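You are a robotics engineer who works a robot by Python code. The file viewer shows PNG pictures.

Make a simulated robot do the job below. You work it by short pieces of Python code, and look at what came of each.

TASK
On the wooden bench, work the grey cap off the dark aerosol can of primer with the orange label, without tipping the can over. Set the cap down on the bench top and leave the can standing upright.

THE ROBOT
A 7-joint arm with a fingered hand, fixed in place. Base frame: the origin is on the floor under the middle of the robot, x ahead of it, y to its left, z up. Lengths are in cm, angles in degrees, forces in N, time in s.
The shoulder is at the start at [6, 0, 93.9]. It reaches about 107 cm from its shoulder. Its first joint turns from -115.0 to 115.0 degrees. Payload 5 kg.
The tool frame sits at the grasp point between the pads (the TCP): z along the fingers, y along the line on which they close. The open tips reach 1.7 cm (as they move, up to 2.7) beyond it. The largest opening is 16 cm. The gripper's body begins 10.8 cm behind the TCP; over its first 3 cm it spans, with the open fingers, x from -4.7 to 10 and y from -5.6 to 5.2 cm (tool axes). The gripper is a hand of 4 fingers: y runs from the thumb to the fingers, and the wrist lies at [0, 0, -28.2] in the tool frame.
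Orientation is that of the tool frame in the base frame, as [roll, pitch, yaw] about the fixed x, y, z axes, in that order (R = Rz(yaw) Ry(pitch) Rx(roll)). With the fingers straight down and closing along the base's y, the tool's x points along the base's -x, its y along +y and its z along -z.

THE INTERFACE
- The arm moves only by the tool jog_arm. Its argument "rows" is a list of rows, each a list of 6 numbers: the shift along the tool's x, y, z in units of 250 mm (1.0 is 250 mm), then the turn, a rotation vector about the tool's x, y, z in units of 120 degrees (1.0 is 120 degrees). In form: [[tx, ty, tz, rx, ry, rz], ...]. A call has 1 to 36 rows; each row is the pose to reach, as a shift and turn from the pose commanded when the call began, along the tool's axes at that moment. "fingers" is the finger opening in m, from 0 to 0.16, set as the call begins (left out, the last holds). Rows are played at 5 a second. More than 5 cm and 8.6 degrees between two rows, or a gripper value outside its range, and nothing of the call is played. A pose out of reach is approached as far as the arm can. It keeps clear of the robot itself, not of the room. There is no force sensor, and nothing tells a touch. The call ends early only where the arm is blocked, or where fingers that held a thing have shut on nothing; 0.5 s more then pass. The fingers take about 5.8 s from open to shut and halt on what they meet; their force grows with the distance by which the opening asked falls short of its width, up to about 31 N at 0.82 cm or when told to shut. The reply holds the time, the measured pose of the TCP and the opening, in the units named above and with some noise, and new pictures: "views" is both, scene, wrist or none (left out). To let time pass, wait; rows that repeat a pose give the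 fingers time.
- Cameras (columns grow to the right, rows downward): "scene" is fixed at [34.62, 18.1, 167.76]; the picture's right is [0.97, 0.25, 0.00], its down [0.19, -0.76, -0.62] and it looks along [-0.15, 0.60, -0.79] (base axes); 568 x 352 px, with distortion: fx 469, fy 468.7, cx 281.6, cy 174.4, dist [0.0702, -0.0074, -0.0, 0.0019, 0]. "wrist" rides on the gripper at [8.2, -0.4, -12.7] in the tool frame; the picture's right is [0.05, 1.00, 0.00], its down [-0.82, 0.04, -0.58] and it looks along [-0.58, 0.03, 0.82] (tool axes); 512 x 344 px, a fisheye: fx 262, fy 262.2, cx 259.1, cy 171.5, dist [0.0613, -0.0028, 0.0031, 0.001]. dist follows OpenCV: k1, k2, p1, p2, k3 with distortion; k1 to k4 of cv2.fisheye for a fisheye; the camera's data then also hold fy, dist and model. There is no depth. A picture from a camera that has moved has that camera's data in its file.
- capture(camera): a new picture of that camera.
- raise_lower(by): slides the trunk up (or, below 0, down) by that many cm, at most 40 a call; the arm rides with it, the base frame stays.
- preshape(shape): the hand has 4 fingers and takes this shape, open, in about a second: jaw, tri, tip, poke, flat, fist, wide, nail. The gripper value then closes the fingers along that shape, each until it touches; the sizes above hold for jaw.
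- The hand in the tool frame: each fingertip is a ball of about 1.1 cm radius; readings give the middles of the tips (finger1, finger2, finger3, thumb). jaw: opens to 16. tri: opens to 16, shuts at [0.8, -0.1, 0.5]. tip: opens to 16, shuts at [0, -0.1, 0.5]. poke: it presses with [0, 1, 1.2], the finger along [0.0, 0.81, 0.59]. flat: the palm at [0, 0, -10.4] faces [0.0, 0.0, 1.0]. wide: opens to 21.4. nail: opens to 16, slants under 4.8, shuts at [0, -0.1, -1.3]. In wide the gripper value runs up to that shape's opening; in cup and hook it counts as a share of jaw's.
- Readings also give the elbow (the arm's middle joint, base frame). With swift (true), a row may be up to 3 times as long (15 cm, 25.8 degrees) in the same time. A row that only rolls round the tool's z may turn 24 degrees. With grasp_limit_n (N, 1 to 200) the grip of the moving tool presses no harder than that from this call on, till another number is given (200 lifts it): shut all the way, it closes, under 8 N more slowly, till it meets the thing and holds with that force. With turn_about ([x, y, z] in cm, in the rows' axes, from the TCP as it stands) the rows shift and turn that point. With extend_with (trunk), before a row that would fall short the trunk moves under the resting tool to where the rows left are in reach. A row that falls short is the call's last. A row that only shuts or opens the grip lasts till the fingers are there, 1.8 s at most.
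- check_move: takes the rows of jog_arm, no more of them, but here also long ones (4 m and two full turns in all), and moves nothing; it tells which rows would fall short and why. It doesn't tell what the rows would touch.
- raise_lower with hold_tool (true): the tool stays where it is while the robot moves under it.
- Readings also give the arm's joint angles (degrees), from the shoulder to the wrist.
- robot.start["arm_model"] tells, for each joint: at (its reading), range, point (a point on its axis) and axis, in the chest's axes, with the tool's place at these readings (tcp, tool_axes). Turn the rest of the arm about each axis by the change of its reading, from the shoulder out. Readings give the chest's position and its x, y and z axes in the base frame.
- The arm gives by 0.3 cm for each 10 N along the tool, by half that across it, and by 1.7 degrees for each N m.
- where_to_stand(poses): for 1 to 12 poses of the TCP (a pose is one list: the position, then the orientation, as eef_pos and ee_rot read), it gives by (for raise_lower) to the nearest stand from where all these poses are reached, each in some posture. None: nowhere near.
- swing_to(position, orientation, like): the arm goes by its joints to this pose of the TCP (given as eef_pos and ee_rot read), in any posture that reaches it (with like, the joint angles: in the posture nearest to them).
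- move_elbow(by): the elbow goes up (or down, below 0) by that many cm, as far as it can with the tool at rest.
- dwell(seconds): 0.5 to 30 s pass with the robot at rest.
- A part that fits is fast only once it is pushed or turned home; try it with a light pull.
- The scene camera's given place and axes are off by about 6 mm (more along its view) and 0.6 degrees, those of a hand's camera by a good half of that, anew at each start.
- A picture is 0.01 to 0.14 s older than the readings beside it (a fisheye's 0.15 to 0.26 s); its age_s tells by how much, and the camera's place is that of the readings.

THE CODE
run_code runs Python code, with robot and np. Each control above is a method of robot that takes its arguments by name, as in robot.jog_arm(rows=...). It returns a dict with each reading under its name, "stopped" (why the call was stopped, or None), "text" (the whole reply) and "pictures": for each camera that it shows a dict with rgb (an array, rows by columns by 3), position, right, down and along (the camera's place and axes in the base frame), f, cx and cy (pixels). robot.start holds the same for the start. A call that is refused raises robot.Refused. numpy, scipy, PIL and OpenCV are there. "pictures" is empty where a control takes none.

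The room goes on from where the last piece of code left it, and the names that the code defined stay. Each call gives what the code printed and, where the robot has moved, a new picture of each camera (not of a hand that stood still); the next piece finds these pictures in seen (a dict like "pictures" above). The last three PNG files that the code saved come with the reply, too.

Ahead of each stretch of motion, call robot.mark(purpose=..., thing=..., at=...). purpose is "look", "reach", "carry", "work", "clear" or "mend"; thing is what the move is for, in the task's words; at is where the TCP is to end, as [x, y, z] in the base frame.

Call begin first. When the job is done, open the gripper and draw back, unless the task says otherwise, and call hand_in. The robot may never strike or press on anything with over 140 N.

Request:
begin()

```text
The code runs in /workdir/runs/start0.
clock: 0.0
eef_pos: [-1.15, 54.59, 119.39]
ee_rot: [-180.0, 0.0, 179.9]
width: 16.0
shape: jaw
fingertips: [[3.01, 8.99, 0.75], [0.04, 9.08, 0.66], [-3.0, 9.03, 0.65], [0.0, -9.18, 0.42]]
joint angles: [-90.0, 28.7, 17.8, 34.8, -80.8, 160.8, -60.0]
elbow: [4.98, 21.67, 126.05]
trunk travel left (down, up): [-54.8, 44.2]
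chest position: [0.01, 0.1, 93.91]
chest axes: [[1.0, 0.0, 0.0], [0.0, 1.0, -0.0002], [0.0, 0.0002, 1.0]]
at 0 s; pictures: scene, wrist
```

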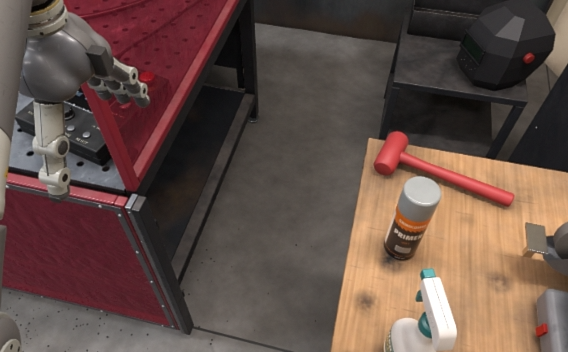

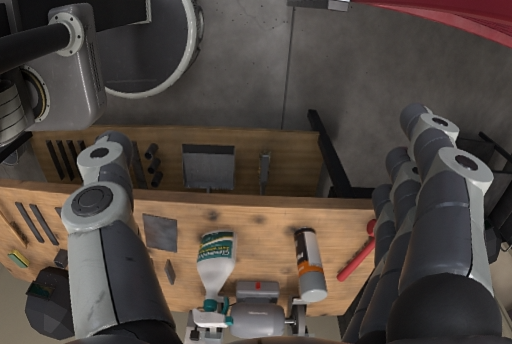

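```python
import numpy as np, cv2
from PIL import Image
s=robot.start
for k,v in s.items():
    if k!='pictures': print(k,':',v)
for c,p in s['pictures'].items():
    print(c,{k:v for k,v in p.items() if k!='rgb'})
    Image.fromarray(p['rgb']).resize((p['rgb'].shape[1]*3,p['rgb'].shape[0]*3),Image.LANCZOS).save(c+'_0.png')
```

```text
stopped : None
text : clock: 0.0
eef_pos: [-1.15, 54.59, 119.39]
ee_rot: [-180.0, 0.0, 179.9]
width: 16.0
shape: jaw
fingertips: [[3.01, 8.99, 0.75], [0.04, 9.08, 0.66], [-3.0, 9.03, 0.65], [0.0, -9.18, 0.42]]
joint angles: [-90.0, 28.7, 17.8, 34.8, -80.8, 160.8, -60.0]
elbow: [4.98, 21.67, 126.05]
trunk travel left (down, up): [-54.8, 44.2]
chest position: [0.01, 0.1, 93.91]
chest axes: [[1.0, 0.0, 0.0], [0.0, 1.0, -0.0002], [0.0, 0.0002, 1.0]]
clock : 0.0
eef_pos : [-1.15, 54.59, 119.39]
ee_rot : [-180.0, 0.0, 179.9]
width : 16.0
shape : jaw
fingertips : [[3.01, 8.99, 0.75], [0.04, 9.08, 0.66], [-3.0, 9.03, 0.65], [0.0, -9.18, 0.42]]
joint angles : [-90.0, 28.7, 17.8, 34.8, -80.8, 160.8, -60.0]
elbow : [4.98, 21.67, 126.05]
trunk travel left (down, up) : [-54.8, 44.2]
chest position : [0.01, 0.1, 93.91]
chest axes : [[1.0, 0.0, 0.0], [0.0, 1.0, -0.0002], [0.0, 0.0002, 1.0]]
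arm_model : {'at': [-89.99, 28.73, 17.85, 34.81, -80.85, 160.81, -59.96], 'range': [[-112.0, 112.0], [-18.0, 155.0], [-147.0, 147.0], [2.0, 147.0], [-164.0, 164.0], [-164.0, 164.0], [-172.0, 172.0]], 'point': [[6.0, -0.02, -9.99], [6.0, -0.02, 0.01], [6.0, 5.55, 10.19], [4.79, 21.86, 32.13], [3.59, 31.2, 41.37], [-1.08, 54.48, 53.64], [-1.09, 54.49, 46.64]], 'axis': [[0.0, 0.0002, -1.0], [-1.0, 0.0002, 0.0], [0.0001, 0.4804, 0.877], [-0.9519, -0.2687, 0.1473], [-0.1748, 0.8711, 0.459], [-0.4336, 0.7502, -0.4992], [-0.0005, 0.0011, -1.0]], 'slides': [False, False, False, False, False, False, False], 'tcp': [-1.1, 54.51, 25.46], 'tool_axes': [[-1.0, 0.0001, 0.0005], [0.0001, 1.0, 0.0011], [-0.0005, 0.0011, -1.0]]}
scene {'position': array([ 34.62,  18.1 , 167.76]), 'right': array([0.9688, 0.2479, 0.    ]), 'down': array([ 0.1948, -0.7612, -0.6186]), 'along': array([-0.1533,  0.5992, -0.7857]), 'f': 469.0, 'cx': 281.6, 'cy': 174.4, 'fy': 468.7, 'dist': array([ 0.0702, -0.0074, -0.    ,  0.0019,  0.    ]), 'model': 'radial', 'age_s': 0.087}
wrist {'position': array([ -9.19,  54.13, 132.09]), 'right': array([-5.160e-02,  9.987e-01, -6.000e-04]), 'down': array([0.8163, 0.0425, 0.5761]), 'along': array([ 0.5754,  0.0292, -0.8173]), 'f': 262.0, 'cx': 259.1, 'cy': 171.5, 'fy': 262.2, 'dist': array([ 0.0613, -0.0028,  0.0031,  0.001 ]), 'model': 'fisheye', 'age_s': 0.21}
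at 0 s; pictures: scene_0.png, wrist_0.png
```

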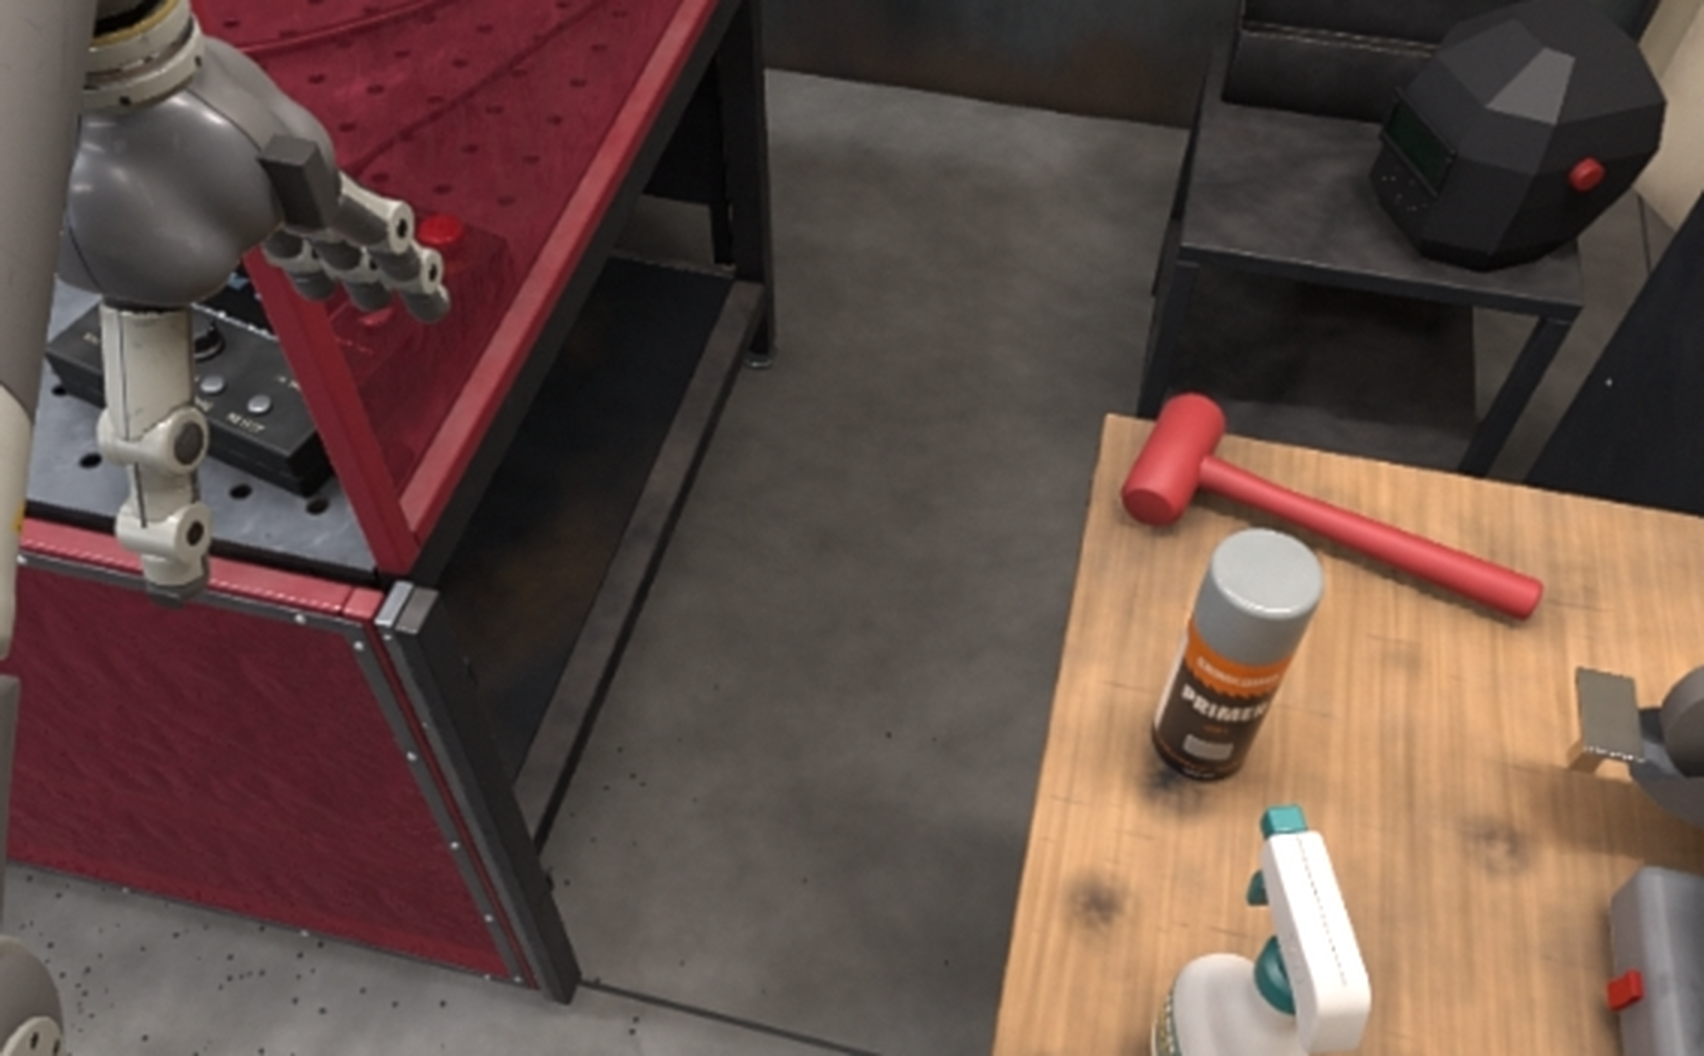

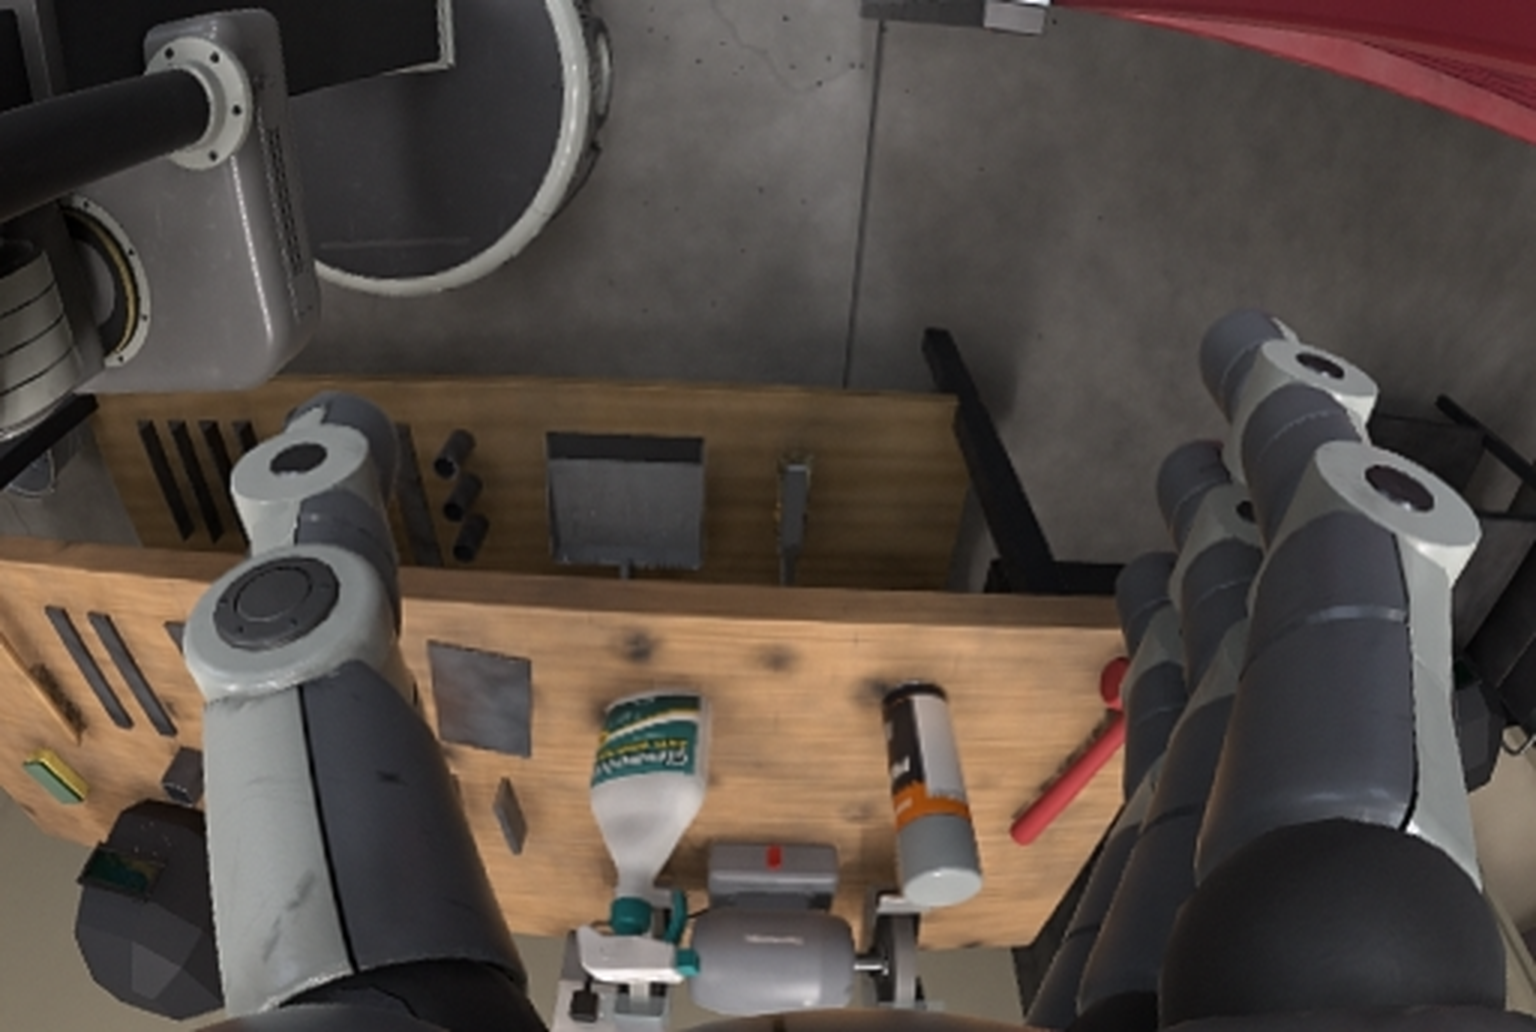

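```python
from scipy.spatial.transform import Rotation as Rot
def K(p): return np.array([[p['f'],0,p['cx']],[0,p.get('fy',p['f']),p['cy']],[0,0,1.]])
def ray(p,u,v):
    pts=np.array([[[u,v]]],float)
    if p['model']=='fisheye': n=cv2.fisheye.undistortPoints(pts,K(p),np.array(p['dist'],float))[0,0]
    else: n=cv2.undistortPoints(pts,K(p),np.array(p['dist'],float))[0,0]
    d=n[0]*p['right']+n[1]*p['down']+p['along']
    return np.array(p['position'],float),d/np.linalg.norm(d)
def proj(p,X):
    X=np.atleast_2d(np.array(X,float))-p['position']
    c=np.stack([X@p['right'],X@p['down'],X@p['along']],1)
    if p['model']=='fisheye':
        r=np.hypot(c[:,0],c[:,1]); th=np.arctan2(r,c[:,2]); k=p['dist']
        td=th*(1+k[0]*th**2+k[1]*th**4+k[2]*th**6+k[3]*th**8)
        return np.stack([p['f']*td*c[:,0]/r+p['cx'],p['fy']*td*c[:,1]/r+p['cy']],1)
    return cv2.projectPoints(c.reshape(-1,1,3),np.zeros(3),np.zeros(3),K(p),np.array(p['dist'],float))[0][:,0]
def tri(rays):
    A=np.zeros((3,3));b=np.zeros(3)
    for o,d in rays:
        M=np.eye(3)-np.outer(d,d);A+=M;b+=M@o
    X=np.linalg.solve(A,b)
    return X,[np.linalg.norm((np.eye(3)-np.outer(d,d))@(X-o)) for o,d in rays]
def onz(p,u,v,z):
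    o,d=ray(p,u,v); return o+d*(z-o[2])/d[2]
def avgcap(cam,n=6):
    ps=[robot.capture(camera=cam)['pictures'][cam] for i in range(n)]
    p=dict(ps[-1]); p['rgb']=np.mean([q['rgb'].astype(float) for q in ps],0).round().astype(np.uint8)
    for k in ['position','right','down','along']: p[k]=np.mean([q[k] for q in ps],0)
    return p
def crop(p,box,sc,name,pts=None):
    im=Image.fromarray(p['rgb']).crop(box); im=im.resize((im.width*sc,im.height*sc),Image.BICUBIC)
    a=np.array(im)
    if pts is not None:
        for u,v in pts:
            cv2.circle(a,(int(round((u-box[0]+.5)*sc-.5)),int(round((v-box[1]+.5)*sc-.5))),1,(0,255,0),-1)
    Image.fromarray(a).save(name)
S0=avgcap('scene');W0=avgcap('wrist')
crop(S0,(360,160,470,280),8,'s.png');crop(W0,(270,210,350,320),8,'w.png')
f=lambda x:(x+.5)/3-.5
print(tri([ray(S0,f(1266),f(571)),ray(W0,f(942),f(886))]))
print('knot',tri([ray(S0,f(1096),f(903)),ray(W0,f(776),f(658))]))
print('knot2',tri([ray(S0,f(1497),f(845)),ray(W0,f(858),f(811))]))
print('mallet end',tri([ray(S0,f(1534),f(598)),ray(W0,f(1020),f(836))]))
print('nozzle',tri([ray(S0,f(1282),f(815)),ray(W0,f(695),f(965))]))
```

```text
(array([ 45.83734852,  69.84390014, 102.81480494]), [np.float64(0.3310323014706847), np.float64(0.3310323014706508)])
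knot (array([40.65656829, 56.74295853, 83.38012195]), [np.float64(0.33430409226916724), np.float64(0.33430409226917823)])
knot2 (array([64.54001844, 67.01941605, 83.38513301]), [np.float64(0.4413248216918677), np.float64(0.4413248216918788)])
mallet end (array([66.83932627, 85.83306993, 85.55108772]), [np.float64(0.41528650265380873), np.float64(0.4152865026537789)])
nozzle (array([ 46.32775824,  51.218231  , 109.20264948]), [np.float64(0.19889642387645984), np.float64(0.19889642387646236)])
at 0 s; pictures: s.png, w.png
```

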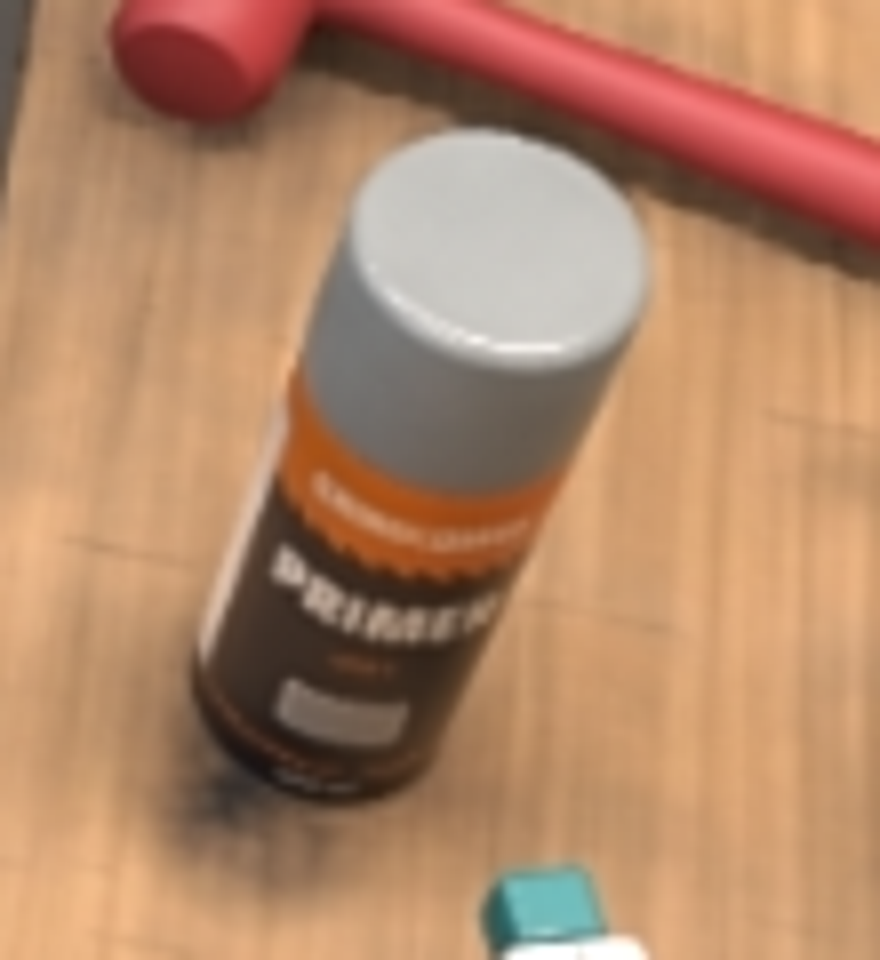

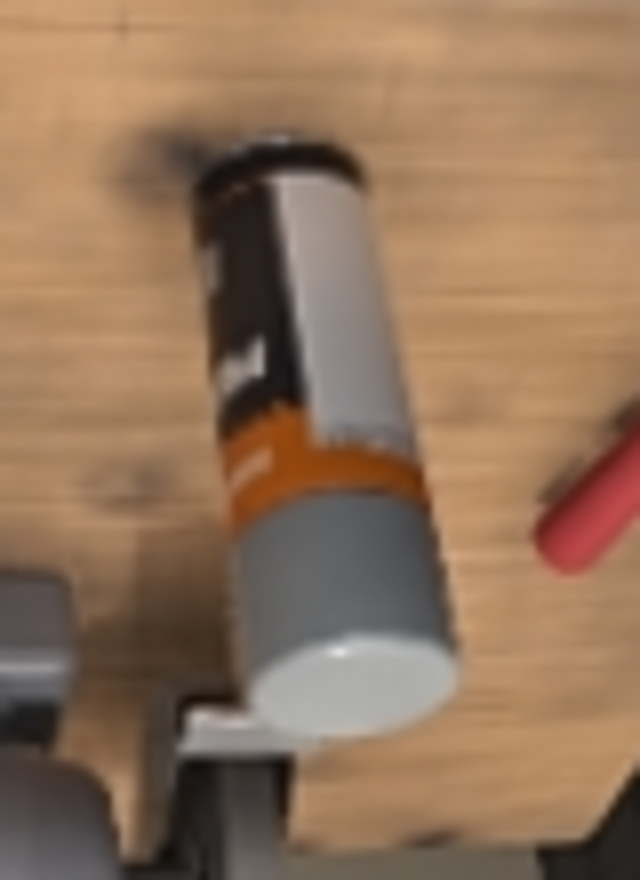

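```python
from scipy.optimize import least_squares
def circ(x,y,z,r,n=90):
    t=np.linspace(0,2*np.pi,n,endpoint=False); return np.stack([x+r*np.cos(t),y+r*np.sin(t),np.full(n,z)],1)
def c2(box,sc,pts): return [((u+.5)/sc-.5+box[0],(v+.5)/sc-.5+box[1]) for u,v in pts]
bs=(360,160,470,280);bw=(270,210,350,320)
obs=[(S0,'top',c2(bs,8,[(352,215),(400,150),(480,128),(570,150),(630,205),(650,270),(610,345),(530,368),(440,345),(375,290)])),
(S0,'lip',c2(bs,8,[(303,375),(330,430),(390,477),(470,497),(530,490),(563,472)])),
(S0,'bot',c2(bs,8,[(192,690),(215,750),(270,790),(330,803),(390,795),(428,765)])),
(W0,'top',c2(bw,8,[(248,695),(290,655),(370,633),(440,645),(460,680),(420,720),(340,738),(275,728)])),
(W0,'lip',c2(bw,8,[(236,540),(280,505),(340,489),(400,495),(428,512)])),
(W0,'bot',c2(bw,8,[(195,185),(225,152),(280,136),(340,143),(365,172)]))]
def res(q,cams):
    x,y,zt,zl,zb,r=q; out=[]
    for p,k,pts in obs:
        if not any(p is c for c in cams): continue
        z={'top':zt,'lip':zl,'bot':zb}[k]
        for u,v in pts:
            X=onz(p,u,v,z); out.append(np.hypot(X[0]-x,X[1]-y)-r)
    return out
r=least_squares(res,[45.8,69.8,102.8,97.5,83.4,3.3],args=([S0,W0],));print(r.x,np.std(r.fun))
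for c in (S0,W0):
    r=least_squares(lambda q:res(q,[c])+[10*(q[4]-83.4)],[45.8,69.8,102.8,97.5,83.4,3.3]);print(r.x,np.std(r.fun))
for n,(u,v) in dict(corner=(1107,414),edge=(995,1050),far=(1700,517),malA=(1150,510),malB=(1195,410),grinder=(1580,765),box=(1612,930)).items():
    print(n,onz(S0,f(u),f(v),83.4).round(1))
for n,(u,v) in dict(h1=(1268,840),h2=(1320,835),h3=(1368,1000),h4=(1310,1020)).items():
    print(n,onz(S0,f(u),f(v),110).round(1))
```

```text
[ 45.91090626  70.0168877  102.75394156  97.74597644  83.39510842
   3.1050478 ] 0.22528180116457114
[ 45.97758311  70.30732739 102.76766049  97.65103502  83.40001221
   3.13343834] 0.06692221028589597
[ 45.90060762  69.70570369 102.70852522  97.77376863  83.40001048
   3.16289872] 0.051820131722641015
corner [35.8 98.7 83.4]
edge [36.3 46.7 83.4]
far [79.7 98.9 83.4]
malA [40.4 89.6 83.4]
malB [ 42.6 100.9  83.4]
grinder [70.1 74.8 83.4]
box [71.1 63.5 83.4]
h1 [ 45.7  49.6 110. ]
h2 [ 47.9  50.4 110. ]
h3 [ 50.   43.5 110. ]
h4 [ 47.8  42.1 110. ]
at 0 s; pictures: none, as the robot has not moved
```

```python
print('post',tri([ray(S0,f(408),f(606)),ray(W0,f(1015),f(15))]))
for n,(u,v) in dict(b1=(608,708),b2=(655,690),b3=(706,696),e1=(600,610),e2=(1100,628)).items():
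    print(n,onz(W0,f(u),f(v),83.4).round(1))
print('trigger',tri([ray(S0,f(1256),f(895)),ray(W0,f(680),f(893))]))
print('collar',tri([ray(S0,f(1290),f(975)),ray(W0,f(630),f(915))]))
def Rtool(az,lean):
    a,l=np.radians([az,lean])
    z=np.array([np.sin(l)*np.cos(a),np.sin(l)*np.sin(a),-np.cos(l)]); y=np.array([-np.sin(a),np.cos(a),0]); return np.stack([np.cross(y,z),y,z],1)
def rpy(R): return Rot.from_matrix(R).as_euler('xyz',degrees=True)
def Rof(e): return Rot.from_euler('xyz',e,degrees=True).as_matrix()
for az,l in [(20,25),(25,20),(30,20),(20,30),(10,30)]:
    R=Rtool(az,l);e=rpy(R).tolist()
    P=[[45.9,69.9,100.7],[45.9,69.9,109],[42,58,86.4]]
    print(az,l,[(np.array(p)-28.2*R[:,2]-[6,0,93.9]).round(1) for p in P])
    print(robot.where_to_stand(poses=[p+e for p in P])['text'])
```

```text
post (array([-11.04290986,  67.74562755,  82.77120923]), [np.float64(0.15496215844296482), np.float64(0.1549621584429421)])
b1 [48.2 40.9 83.4]
b2 [45.3 45.5 83.4]
b3 [45.8 50.3 83.4]
e1 [35.6 41.3 83.4]
e2 [35.9 85.2 83.4]
trigger (array([ 46.47387558,  49.82274467, 103.39632861]), [np.float64(0.34624491457599277), np.float64(0.3462449145760114)])
collar (array([ 47.98964858,  45.90358866, 104.70126413]), [np.float64(0.1950511701667761), np.float64(0.19505117016675586)])
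20 25 [array([28.7, 65.8, 32.4]), array([28.7, 65.8, 40.7]), array([24.8, 53.9, 18.1])]
by: 30.0
25 20 [array([31.2, 65.8, 33.3]), array([31.2, 65.8, 41.6]), array([27.3, 53.9, 19. ])]
by: 30.0
30 20 [array([31.5, 65.1, 33.3]), array([31.5, 65.1, 41.6]), array([27.6, 53.2, 19. ])]
by: 30.0
20 30 [array([26.7, 65.1, 31.2]), array([26.7, 65.1, 39.5]), array([22.8, 53.2, 16.9])]
by: 30.0
10 30 [array([26. , 67.5, 31.2]), array([26. , 67.5, 39.5]), array([22.1, 55.6, 16.9])]
by: 30.0
at 0 s; pictures: scene, wrist
```

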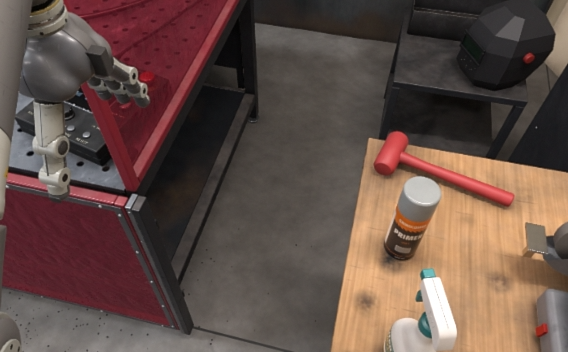

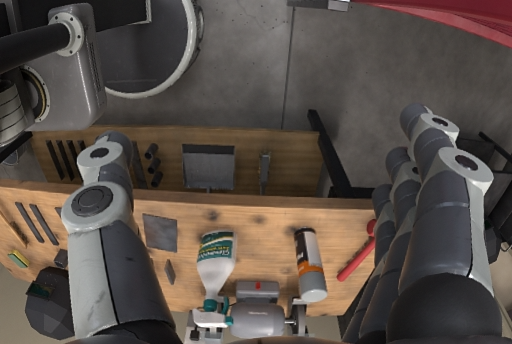

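```python
from scipy.spatial.transform import Slerp
from scipy.interpolate import CubicSpline
CAN=np.array([45.9,69.9]); RG=Rtool(25,20)
PG=np.array([45.9,69.9,100.2])-0.55*RG[:,2]
PRE=PG-9*RG[:,2]
def show(r): print({k:r[k] for k in ['clock','eef_pos','ee_rot','width','fingertips','joint angles','elbow','stopped']})
robot.mark(purpose='reach',thing='grey cap of the primer can',at=PG.round(1).tolist())
r=robot.raise_lower(by=30,hold_tool=True); show(r)
cmd=[np.array(r['eef_pos']),Rof(r['ee_rot'])]
def torows(poses):
    P0,R0=cmd
    return [np.r_[R0.T@(P-P0)/25,Rot.from_matrix(R0.T@R).as_rotvec(degrees=True)/120].tolist() for P,R in poses]
def ease(n):
    t=np.arange(1,n+1)/n; return t*t*(3-2*t)
def path(P,R,n,via=None,start=None):
    P0,R0=start or cmd; sl=Slerp([0,1],Rot.from_matrix([R0,R])); out=[]
    C=[P0]+[np.array(v,float) for v in (via or [])]+[np.array(P,float)]
    for s in ease(n):
        c=list(C)
        while len(c)>1: c=[(1-s)*a+s*b for a,b in zip(c,c[1:])]
        out.append((c[0],sl(min(s,1)).as_matrix()))
    return out
def play(poses,**kw):
    r=robot.jog_arm(rows=torows(poses),**kw)
    if r['stopped']: cmd[:]=[np.array(r['eef_pos']),Rof(r['ee_rot'])]; print(r['text'])
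    else: cmd[:]=[poses[-1][0].copy(),poses[-1][1].copy()]
    show(r); return r
pp=path(PRE,RG,18,via=[PRE-12*RG[:,2]+[-6,-2,0]])
print(PRE,robot.check_move(rows=torows(pp+path(PG,RG,6)))['text'])
```

```text
{'clock': 5.1, 'eef_pos': [-1.12, 54.56, 119.39], 'ee_rot': [-180.0, 0.0, 179.9], 'width': 16.0, 'fingertips': [[3.07, 9.02, 0.59], [0.05, 9.05, 0.57], [-3.02, 8.91, 0.62], [0.0, -9.18, 0.42]], 'joint angles': [-75.1, 22.3, 28.8, 91.9, -34.5, 81.3, -7.1], 'elbow': [8.6, 17.93, 158.36], 'stopped': None}
[ 42.93973379  68.5196052  109.17406453] every row is in reach
fingertips at the last pose, as now bent (base frame): [[39.5, 76.9, 99.1], [42.1, 78.1, 100.1], [44.6, 79.3, 101.2], [49.7, 61.6, 100.3]]
at 5 s; pictures: scene, wrist
```

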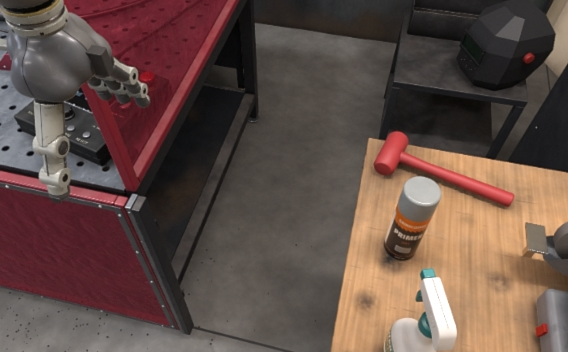

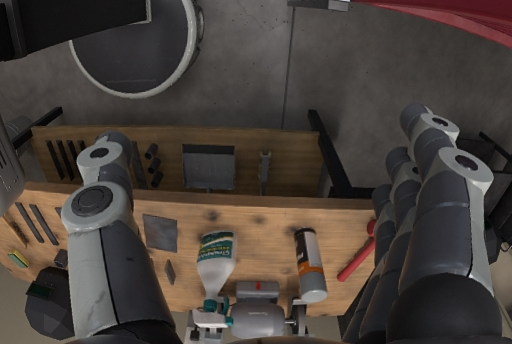

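```python
r=play(pp,fingers=0.095)
S1=avgcap('scene');W1=avgcap('wrist')
mod=np.vstack([circ(45.9,69.9,z,3.15) for z in (102.75,97.7,83.4)])
tips=np.array(r['eef_pos'])+np.array(r['fingertips'])@Rof(r['ee_rot']).T
crop(W1,(100,60,420,344),4,'w.png',proj(W1,np.vstack([mod,tips])))
crop(S1,(300,60,500,290),5,'s.png',proj(S1,np.vstack([mod,tips])))
```

```text
{'clock': 9.0, 'eef_pos': [42.98, 68.52, 108.9], 'ee_rot': [179.9, 19.9, -155.0], 'width': 9.41, 'fingertips': [[2.95, 5.83, 0.6], [-0.07, 5.86, 0.56], [-2.97, 5.71, 0.6], [0.0, -6.02, 0.37]], 'joint angles': [-57.0, 51.0, 18.4, 60.5, -51.5, 68.6, -52.2], 'elbow': [22.55, 27.86, 145.32], 'stopped': None}
at 9 s; pictures: scene, wrist, w.png, s.png
```

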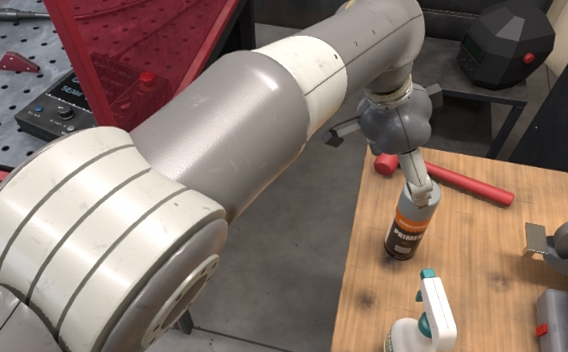

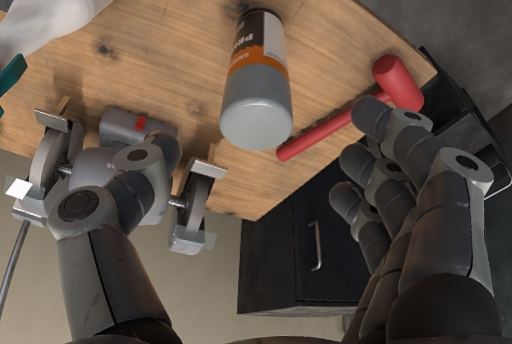

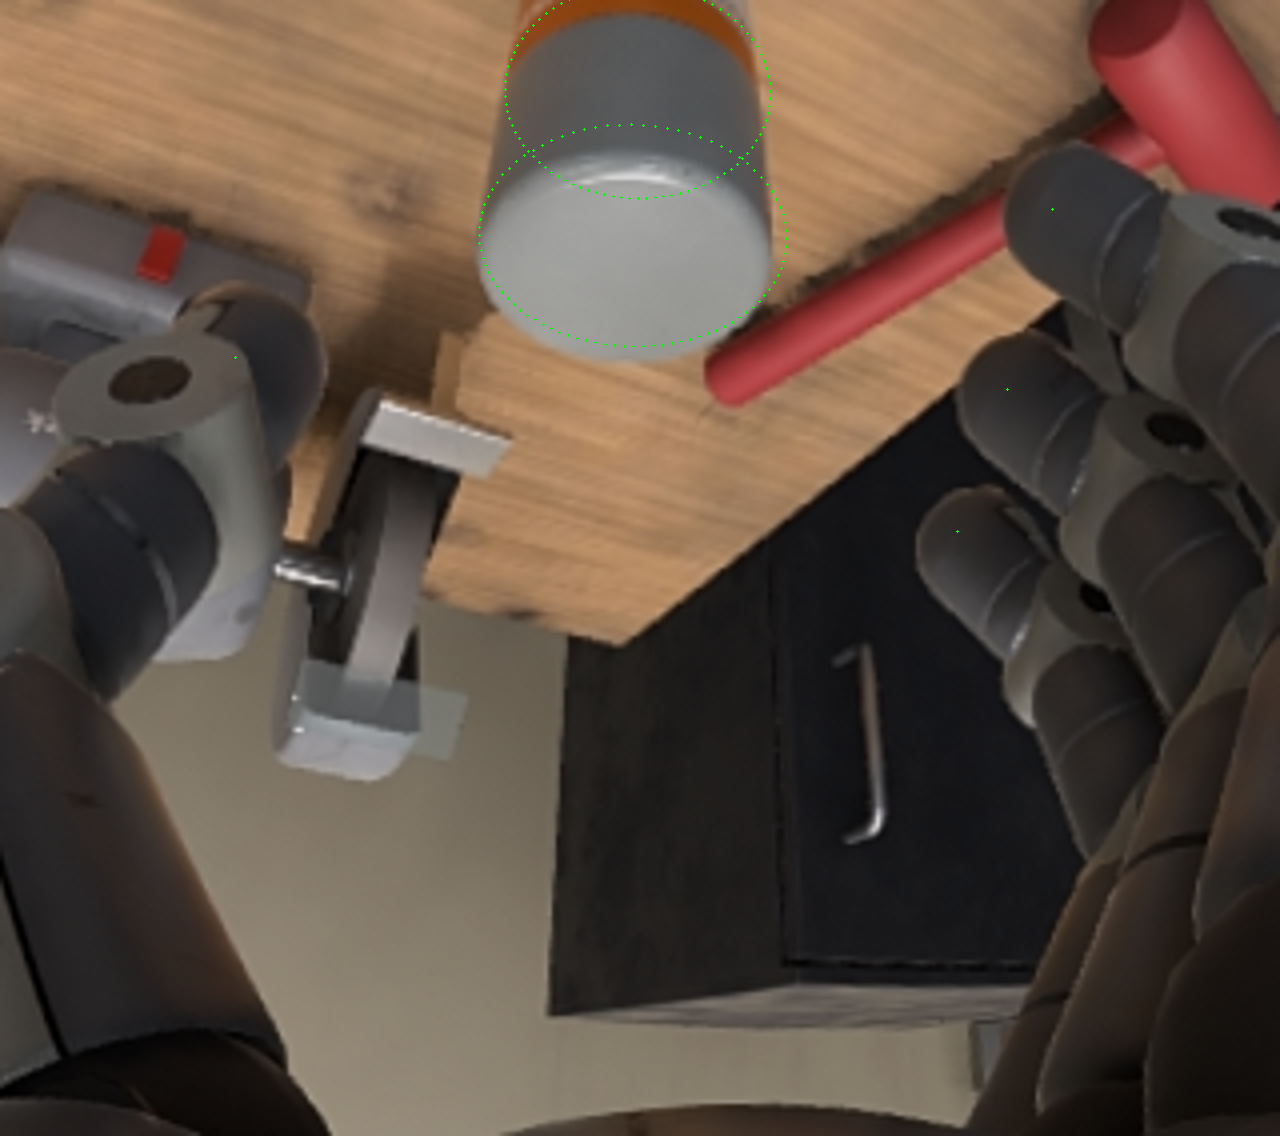

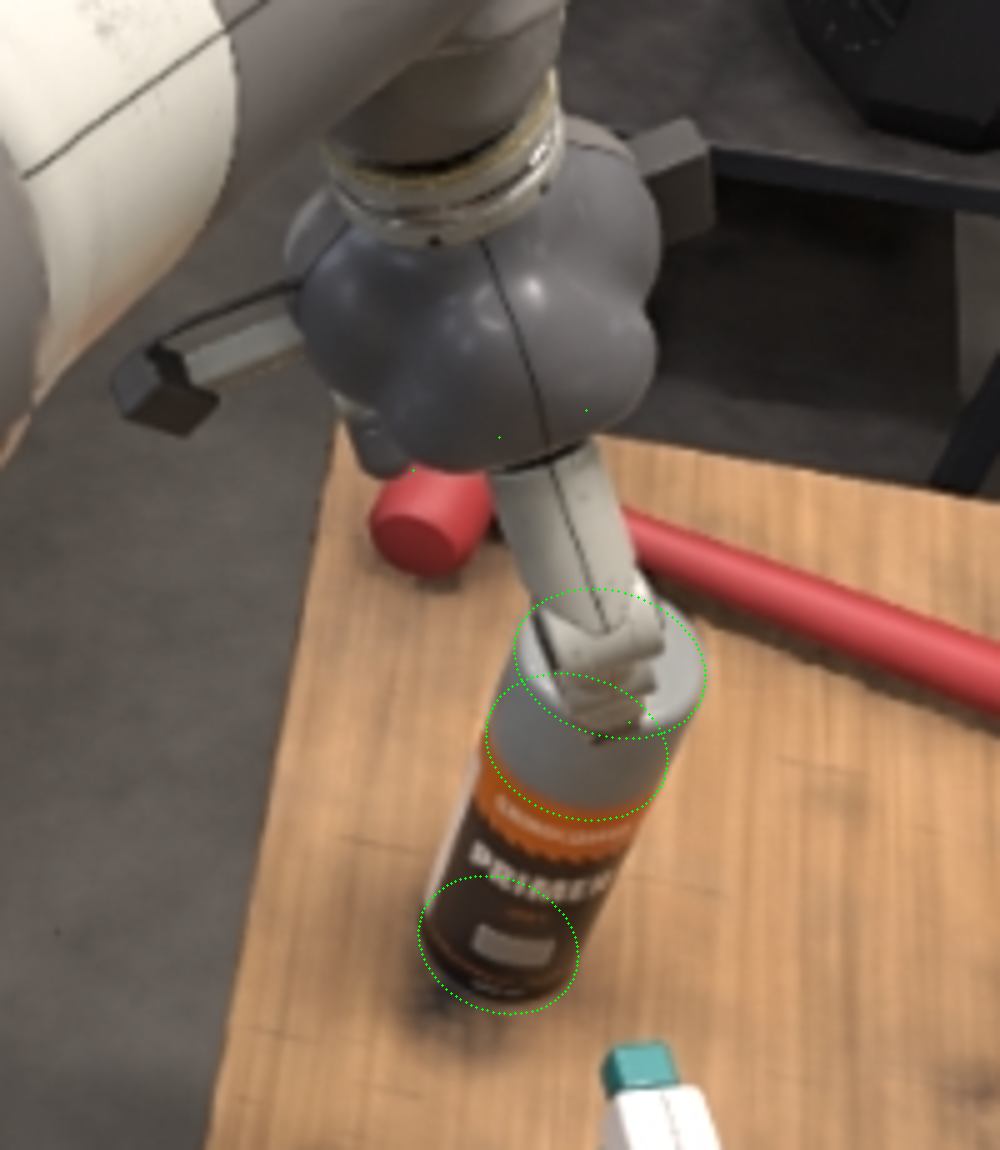

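```python
crop(W1,(200,0,320,160),8,'w.png')
crop(W1,(0,0,512,344),3,'w2.png')
crop(S0,(320,120,568,352),5,'s.png')
```

```text
at 9 s; pictures: w.png, w2.png, s.png
```

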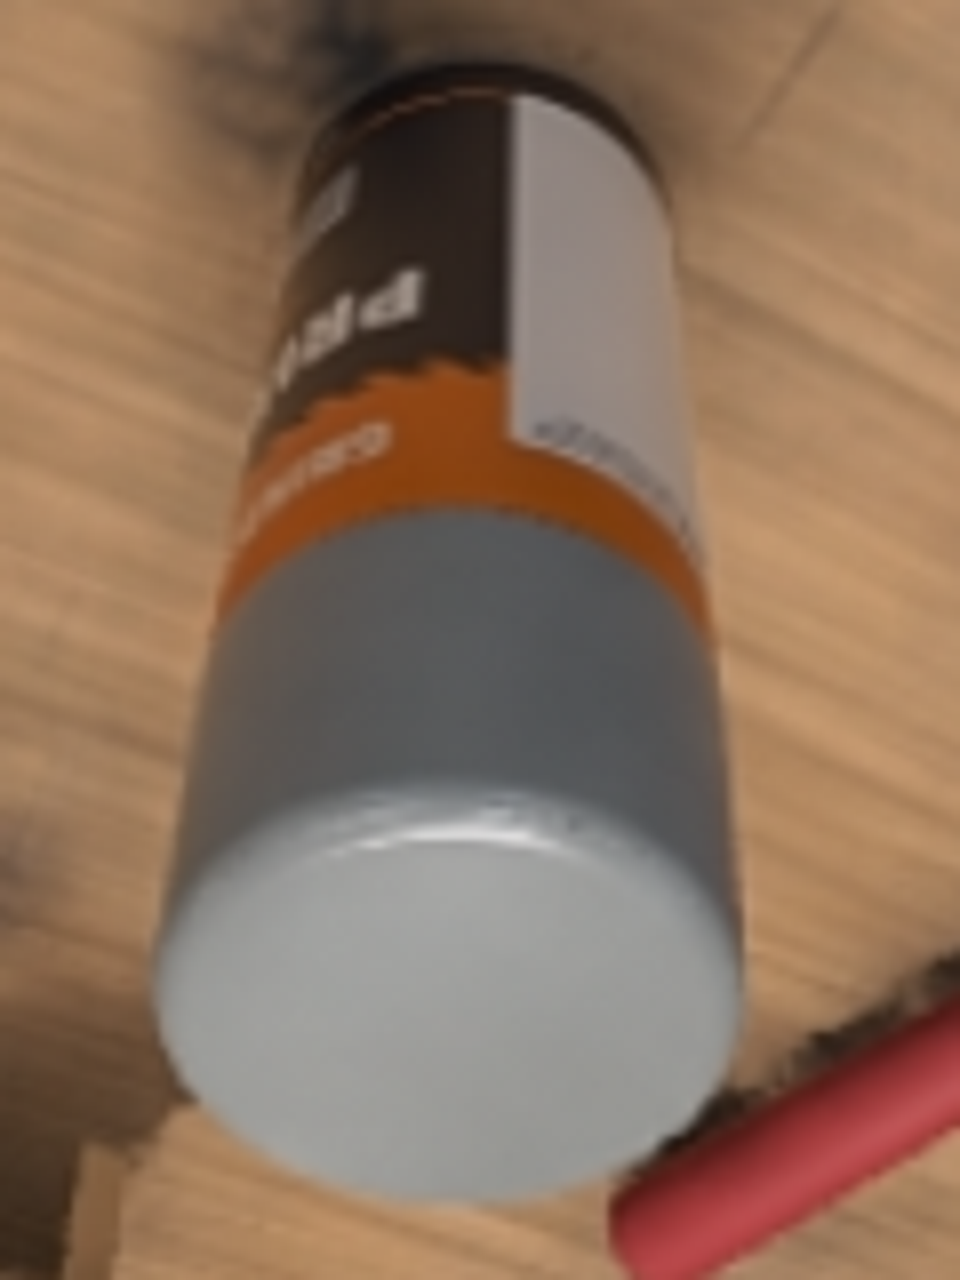

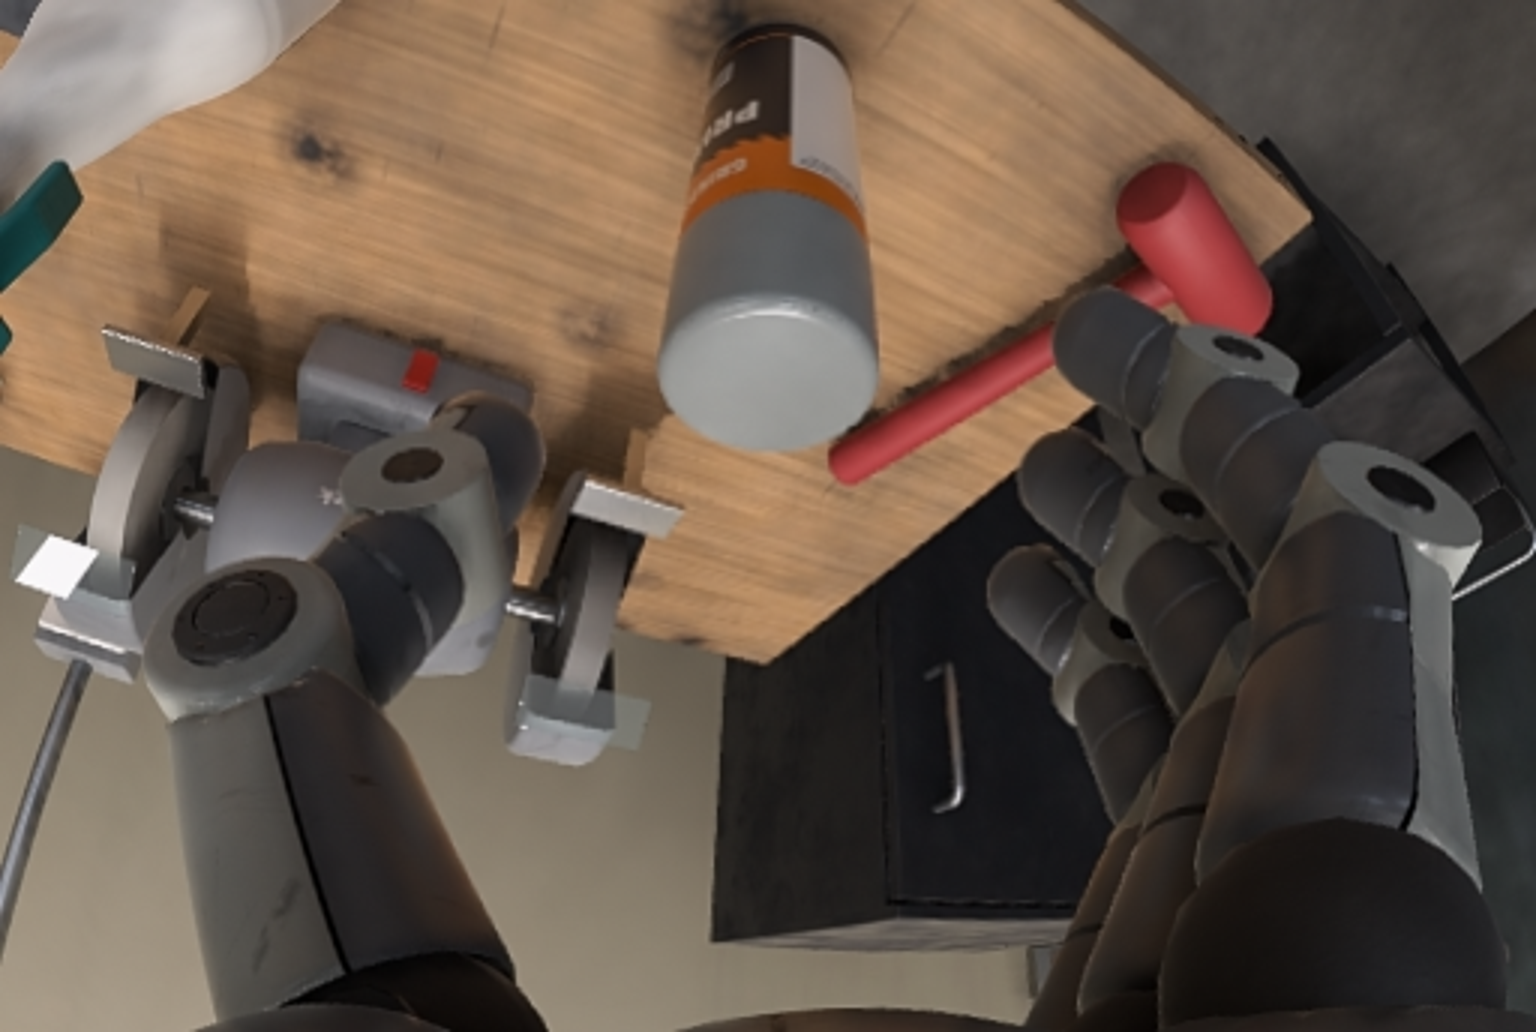

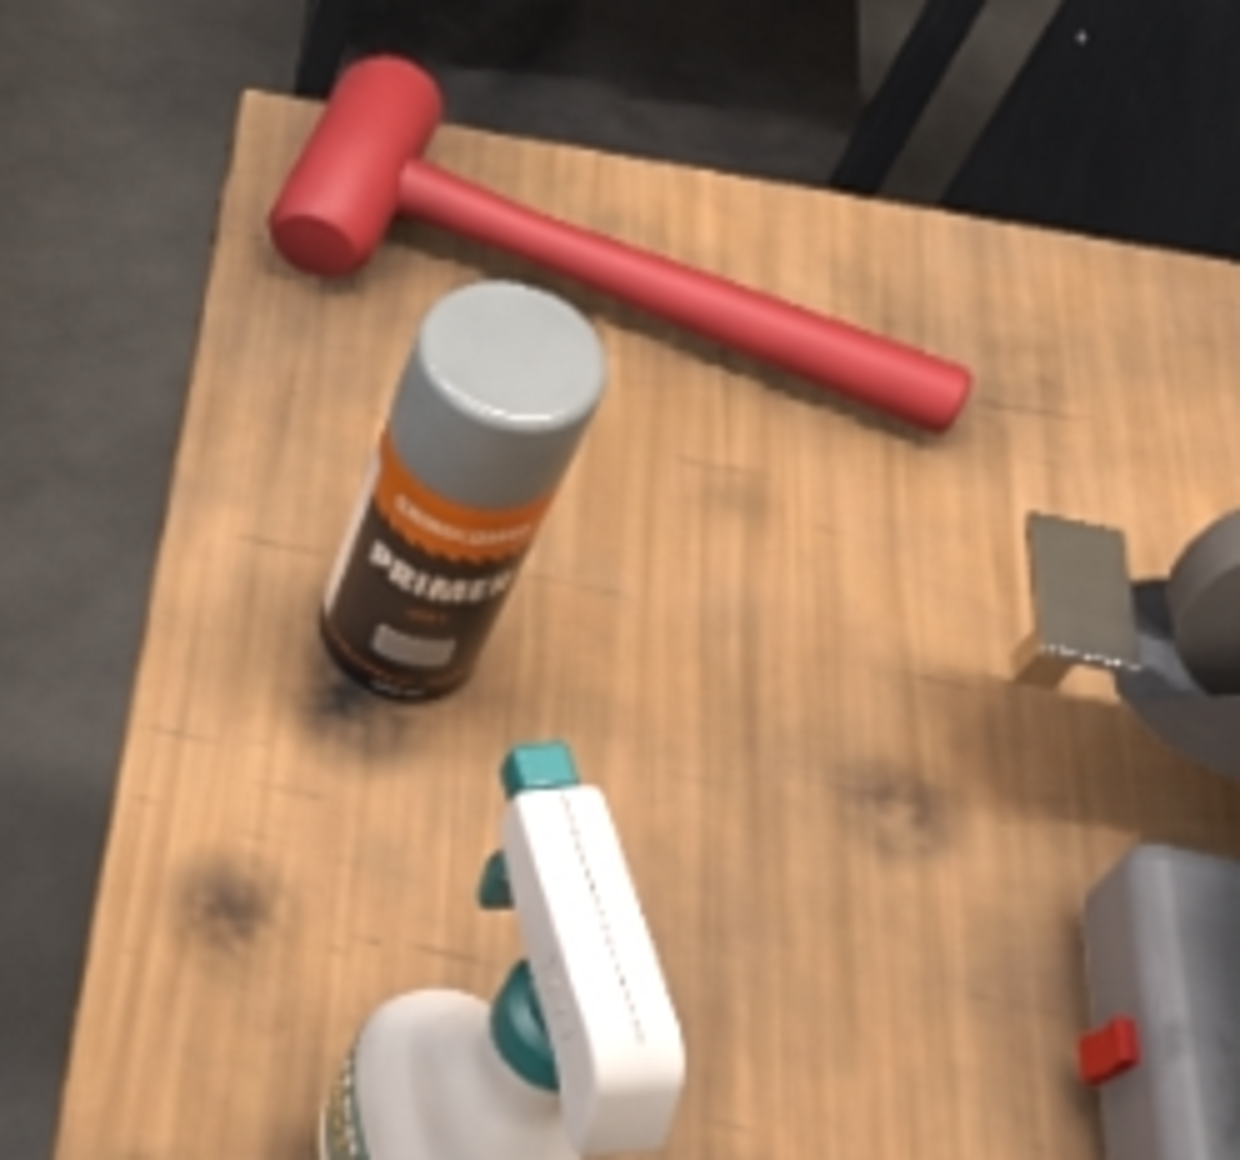

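```python
def adj(p,d):
    q=dict(p); M=np.stack([p['right'],p['down'],p['along']],1)
    q['position']=p['position']+M@d[:3]; M2=M@Rot.from_rotvec(d[3:],degrees=True).as_matrix()
    q['right'],q['down'],q['along']=M2.T; return q
b1=(200,0,320,160); bS=(320,120,568,352)
obs2=obs+[(W1,'top',c2(b1,8,[(156,1000),(185,1090),(260,1160),(350,1195),(450,1207),(560,1190),(660,1140),(720,1075),(744,1000),(450,787),(300,820),(620,825)])),
(W1,'lip',c2(b1,8,[(225,620),(270,570),(340,528),(460,505),(560,522),(650,575),(705,640)])),
(W1,'bot',c2(b1,8,[(305,170),(350,105),(420,68),(490,60),(570,78),(635,130),(668,200)]))]
g=lambda u,v:c2(bS,5,[(u,v)])[0]; h=lambda u,v:(f(u),f(v))
feat=[ ([(S0,g(247,91)),(W1,h(1311,216))],True,.7),
([(S0,g(895,808)),(W1,h(586,323)),(W0,c2(bw,8,[(120,483)])[0])],True,1.2),
([(S0,g(229,905)),(W0,h(776,658))],True,1),
([(S0,g(1108,1052)),(W1,h(421,372)),(W0,h(774,858))],False,1),
([(S0,g(1029,514)),(W1,h(684,508))],False,.7),
([(S0,g(1039,645)),(W1,h(588,480)),(W0,c2(bw,8,[(190,708)])[0])],False,.7),
([(S0,g(314,244)),(W1,h(1153,194))],False,.8),
([(W1,c2(b1,8,[(512,436)])[0]),(W0,c2(bw,8,[(314,447)])[0])],False,.5),
([(W1,c2(b1,8,[(514,97)])[0]),(W0,c2(bw,8,[(274,176)])[0])],False,.5),
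([(W1,h(767,664)),(W0,h(1030,945))],True,1),
]
tipobs=[(0,[(1005,215),(1020,170),(1060,145),(1015,255)]),(1,[(958,395),(975,355),(1010,334),(970,432)]),(2,[(917,545),(930,508),(965,488),(927,580)]),(3,[(327,365),(310,318),(270,290),(315,410)])]
def resid(q,usetips):
    x,y,zt,zl,zb,rc,rb=q[:7]; ds=q[7:13]; dw=q[13:19]; out=[]
    A={id(S0):adj(S0,ds),id(W0):adj(W0,dw),id(W1):adj(W1,dw)}
    for p,k,pts in obs2:
        z={'top':zt,'lip':zl,'bot':zb}[k]; a=A[id(p)]
        for u,v in pts:
            X=onz(a,u,v,z); out.append((np.hypot(X[0]-x,X[1]-y)-(rc if k=='top' else rb))*p['f']/np.linalg.norm(X-a['position'])/.8)
    for i,(ob,pl,sg) in enumerate(feat):
        X=q[19+3*i:22+3*i]
        for p,uv in ob: out+=list((proj(A[id(p)],X)[0]-uv)/sg)
        if pl: out.append((X[2]-zb)/.05)
    if usetips:
        for i,pts in tipobs:
            for u,v in c2((100,60),4,pts):
                o,d=ray(A[id(W1)],u,v); out.append((np.linalg.norm(np.cross(tips[i]-o,d))-(1.07 if i<3 else 1.25))/.1)
    out+=list(ds[:3]/.5)+list(ds[3:]/.45)+list(dw[:3]/.25)+list(dw[3:]/.25)
    return out
q0=np.r_[45.9,69.9,102.7,97.7,83.4,3.1,3.15,np.zeros(12),np.concatenate([tri([ray(p,*uv) for p,uv in ob])[0] for ob,_,_ in feat])]
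sol={}
for ut in (0,1):
    rr=least_squares(resid,q0,args=(ut,),loss='soft_l1'); sol[ut]=rr.x
    print(rr.x[:7].round(2),rr.x[7:13].round(2),rr.x[13:19].round(2),np.std(rr.fun).round(2),np.sqrt(np.diag(np.linalg.inv(rr.jac.T@rr.jac)))[:7].round(2))
print(np.round(rr.fun[-28:-12],1))
```

```text
[ 46.77  70.37 102.33  97.29  82.76   3.18   3.24] [ 0.04 -0.06 -0.5  -0.22  0.32  0.21] [ 0.16 -0.1  -0.09 -0.13  0.16 -0.15] 0.43 [0.28 0.28 0.34 0.36 0.45 0.03 0.06]
[ 47.35  70.13 101.88  96.78  82.17   3.22   3.25] [ 0.16  0.38 -1.01 -0.3   0.42  0.14] [-0.33 -0.27  0.27 -0.28  0.25 -0.2 ] 0.52 [0.17 0.1  0.19 0.21 0.31 0.03 0.07]
[-0.3  0.2  0.3 -0.5  0.5  0.5  0.3 -0.4 -0.8 -0.9 -1.  -0.5 -0.2 -0.4
 -0.5 -0.1]
at 9 s; pictures: none, as the robot has not moved
```

```python
CAN=np.array([47.0,70.3])
PG=np.array([*CAN,99.8])-0.55*RG[:,2]
robot.mark(purpose='reach',thing='grey cap of the primer can',at=PG.round(1).tolist())
r=play(path(PG,RG,8))
S2=avgcap('scene');W2=avgcap('wrist')
def model(q): return np.vstack([circ(q[0],q[1],q[2],q[5]),circ(q[0],q[1],q[3],q[6]),circ(q[0],q[1],q[4],q[6])])
b2=(130,0,430,240)
crop(W2,b2,5,'w.png',proj(adj(W2,sol[0][13:19]),model(sol[0])))
crop(W2,b2,5,'w2.png',proj(adj(W2,sol[1][13:19]),model(sol[1])))
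crop(S2,(340,100,480,280),6,'s.png')
print(robot.capture(camera='scene')['text'])
```

```text
{'clock': 11.0, 'eef_pos': [46.61, 70.13, 100.15], 'ee_rot': [-179.9, 19.9, -155.1], 'width': 9.41, 'fingertips': [[2.95, 5.83, 0.6], [-0.07, 5.86, 0.56], [-2.97, 5.71, 0.6], [0.0, -6.02, 0.37]], 'joint angles': [-56.7, 62.5, 17.3, 51.9, -51.5, 64.3, -52.6], 'elbow': [25.05, 30.79, 138.02], 'stopped': None}
taken
at 11 s; pictures: scene, wrist, w.png, w2.png, s.png
```

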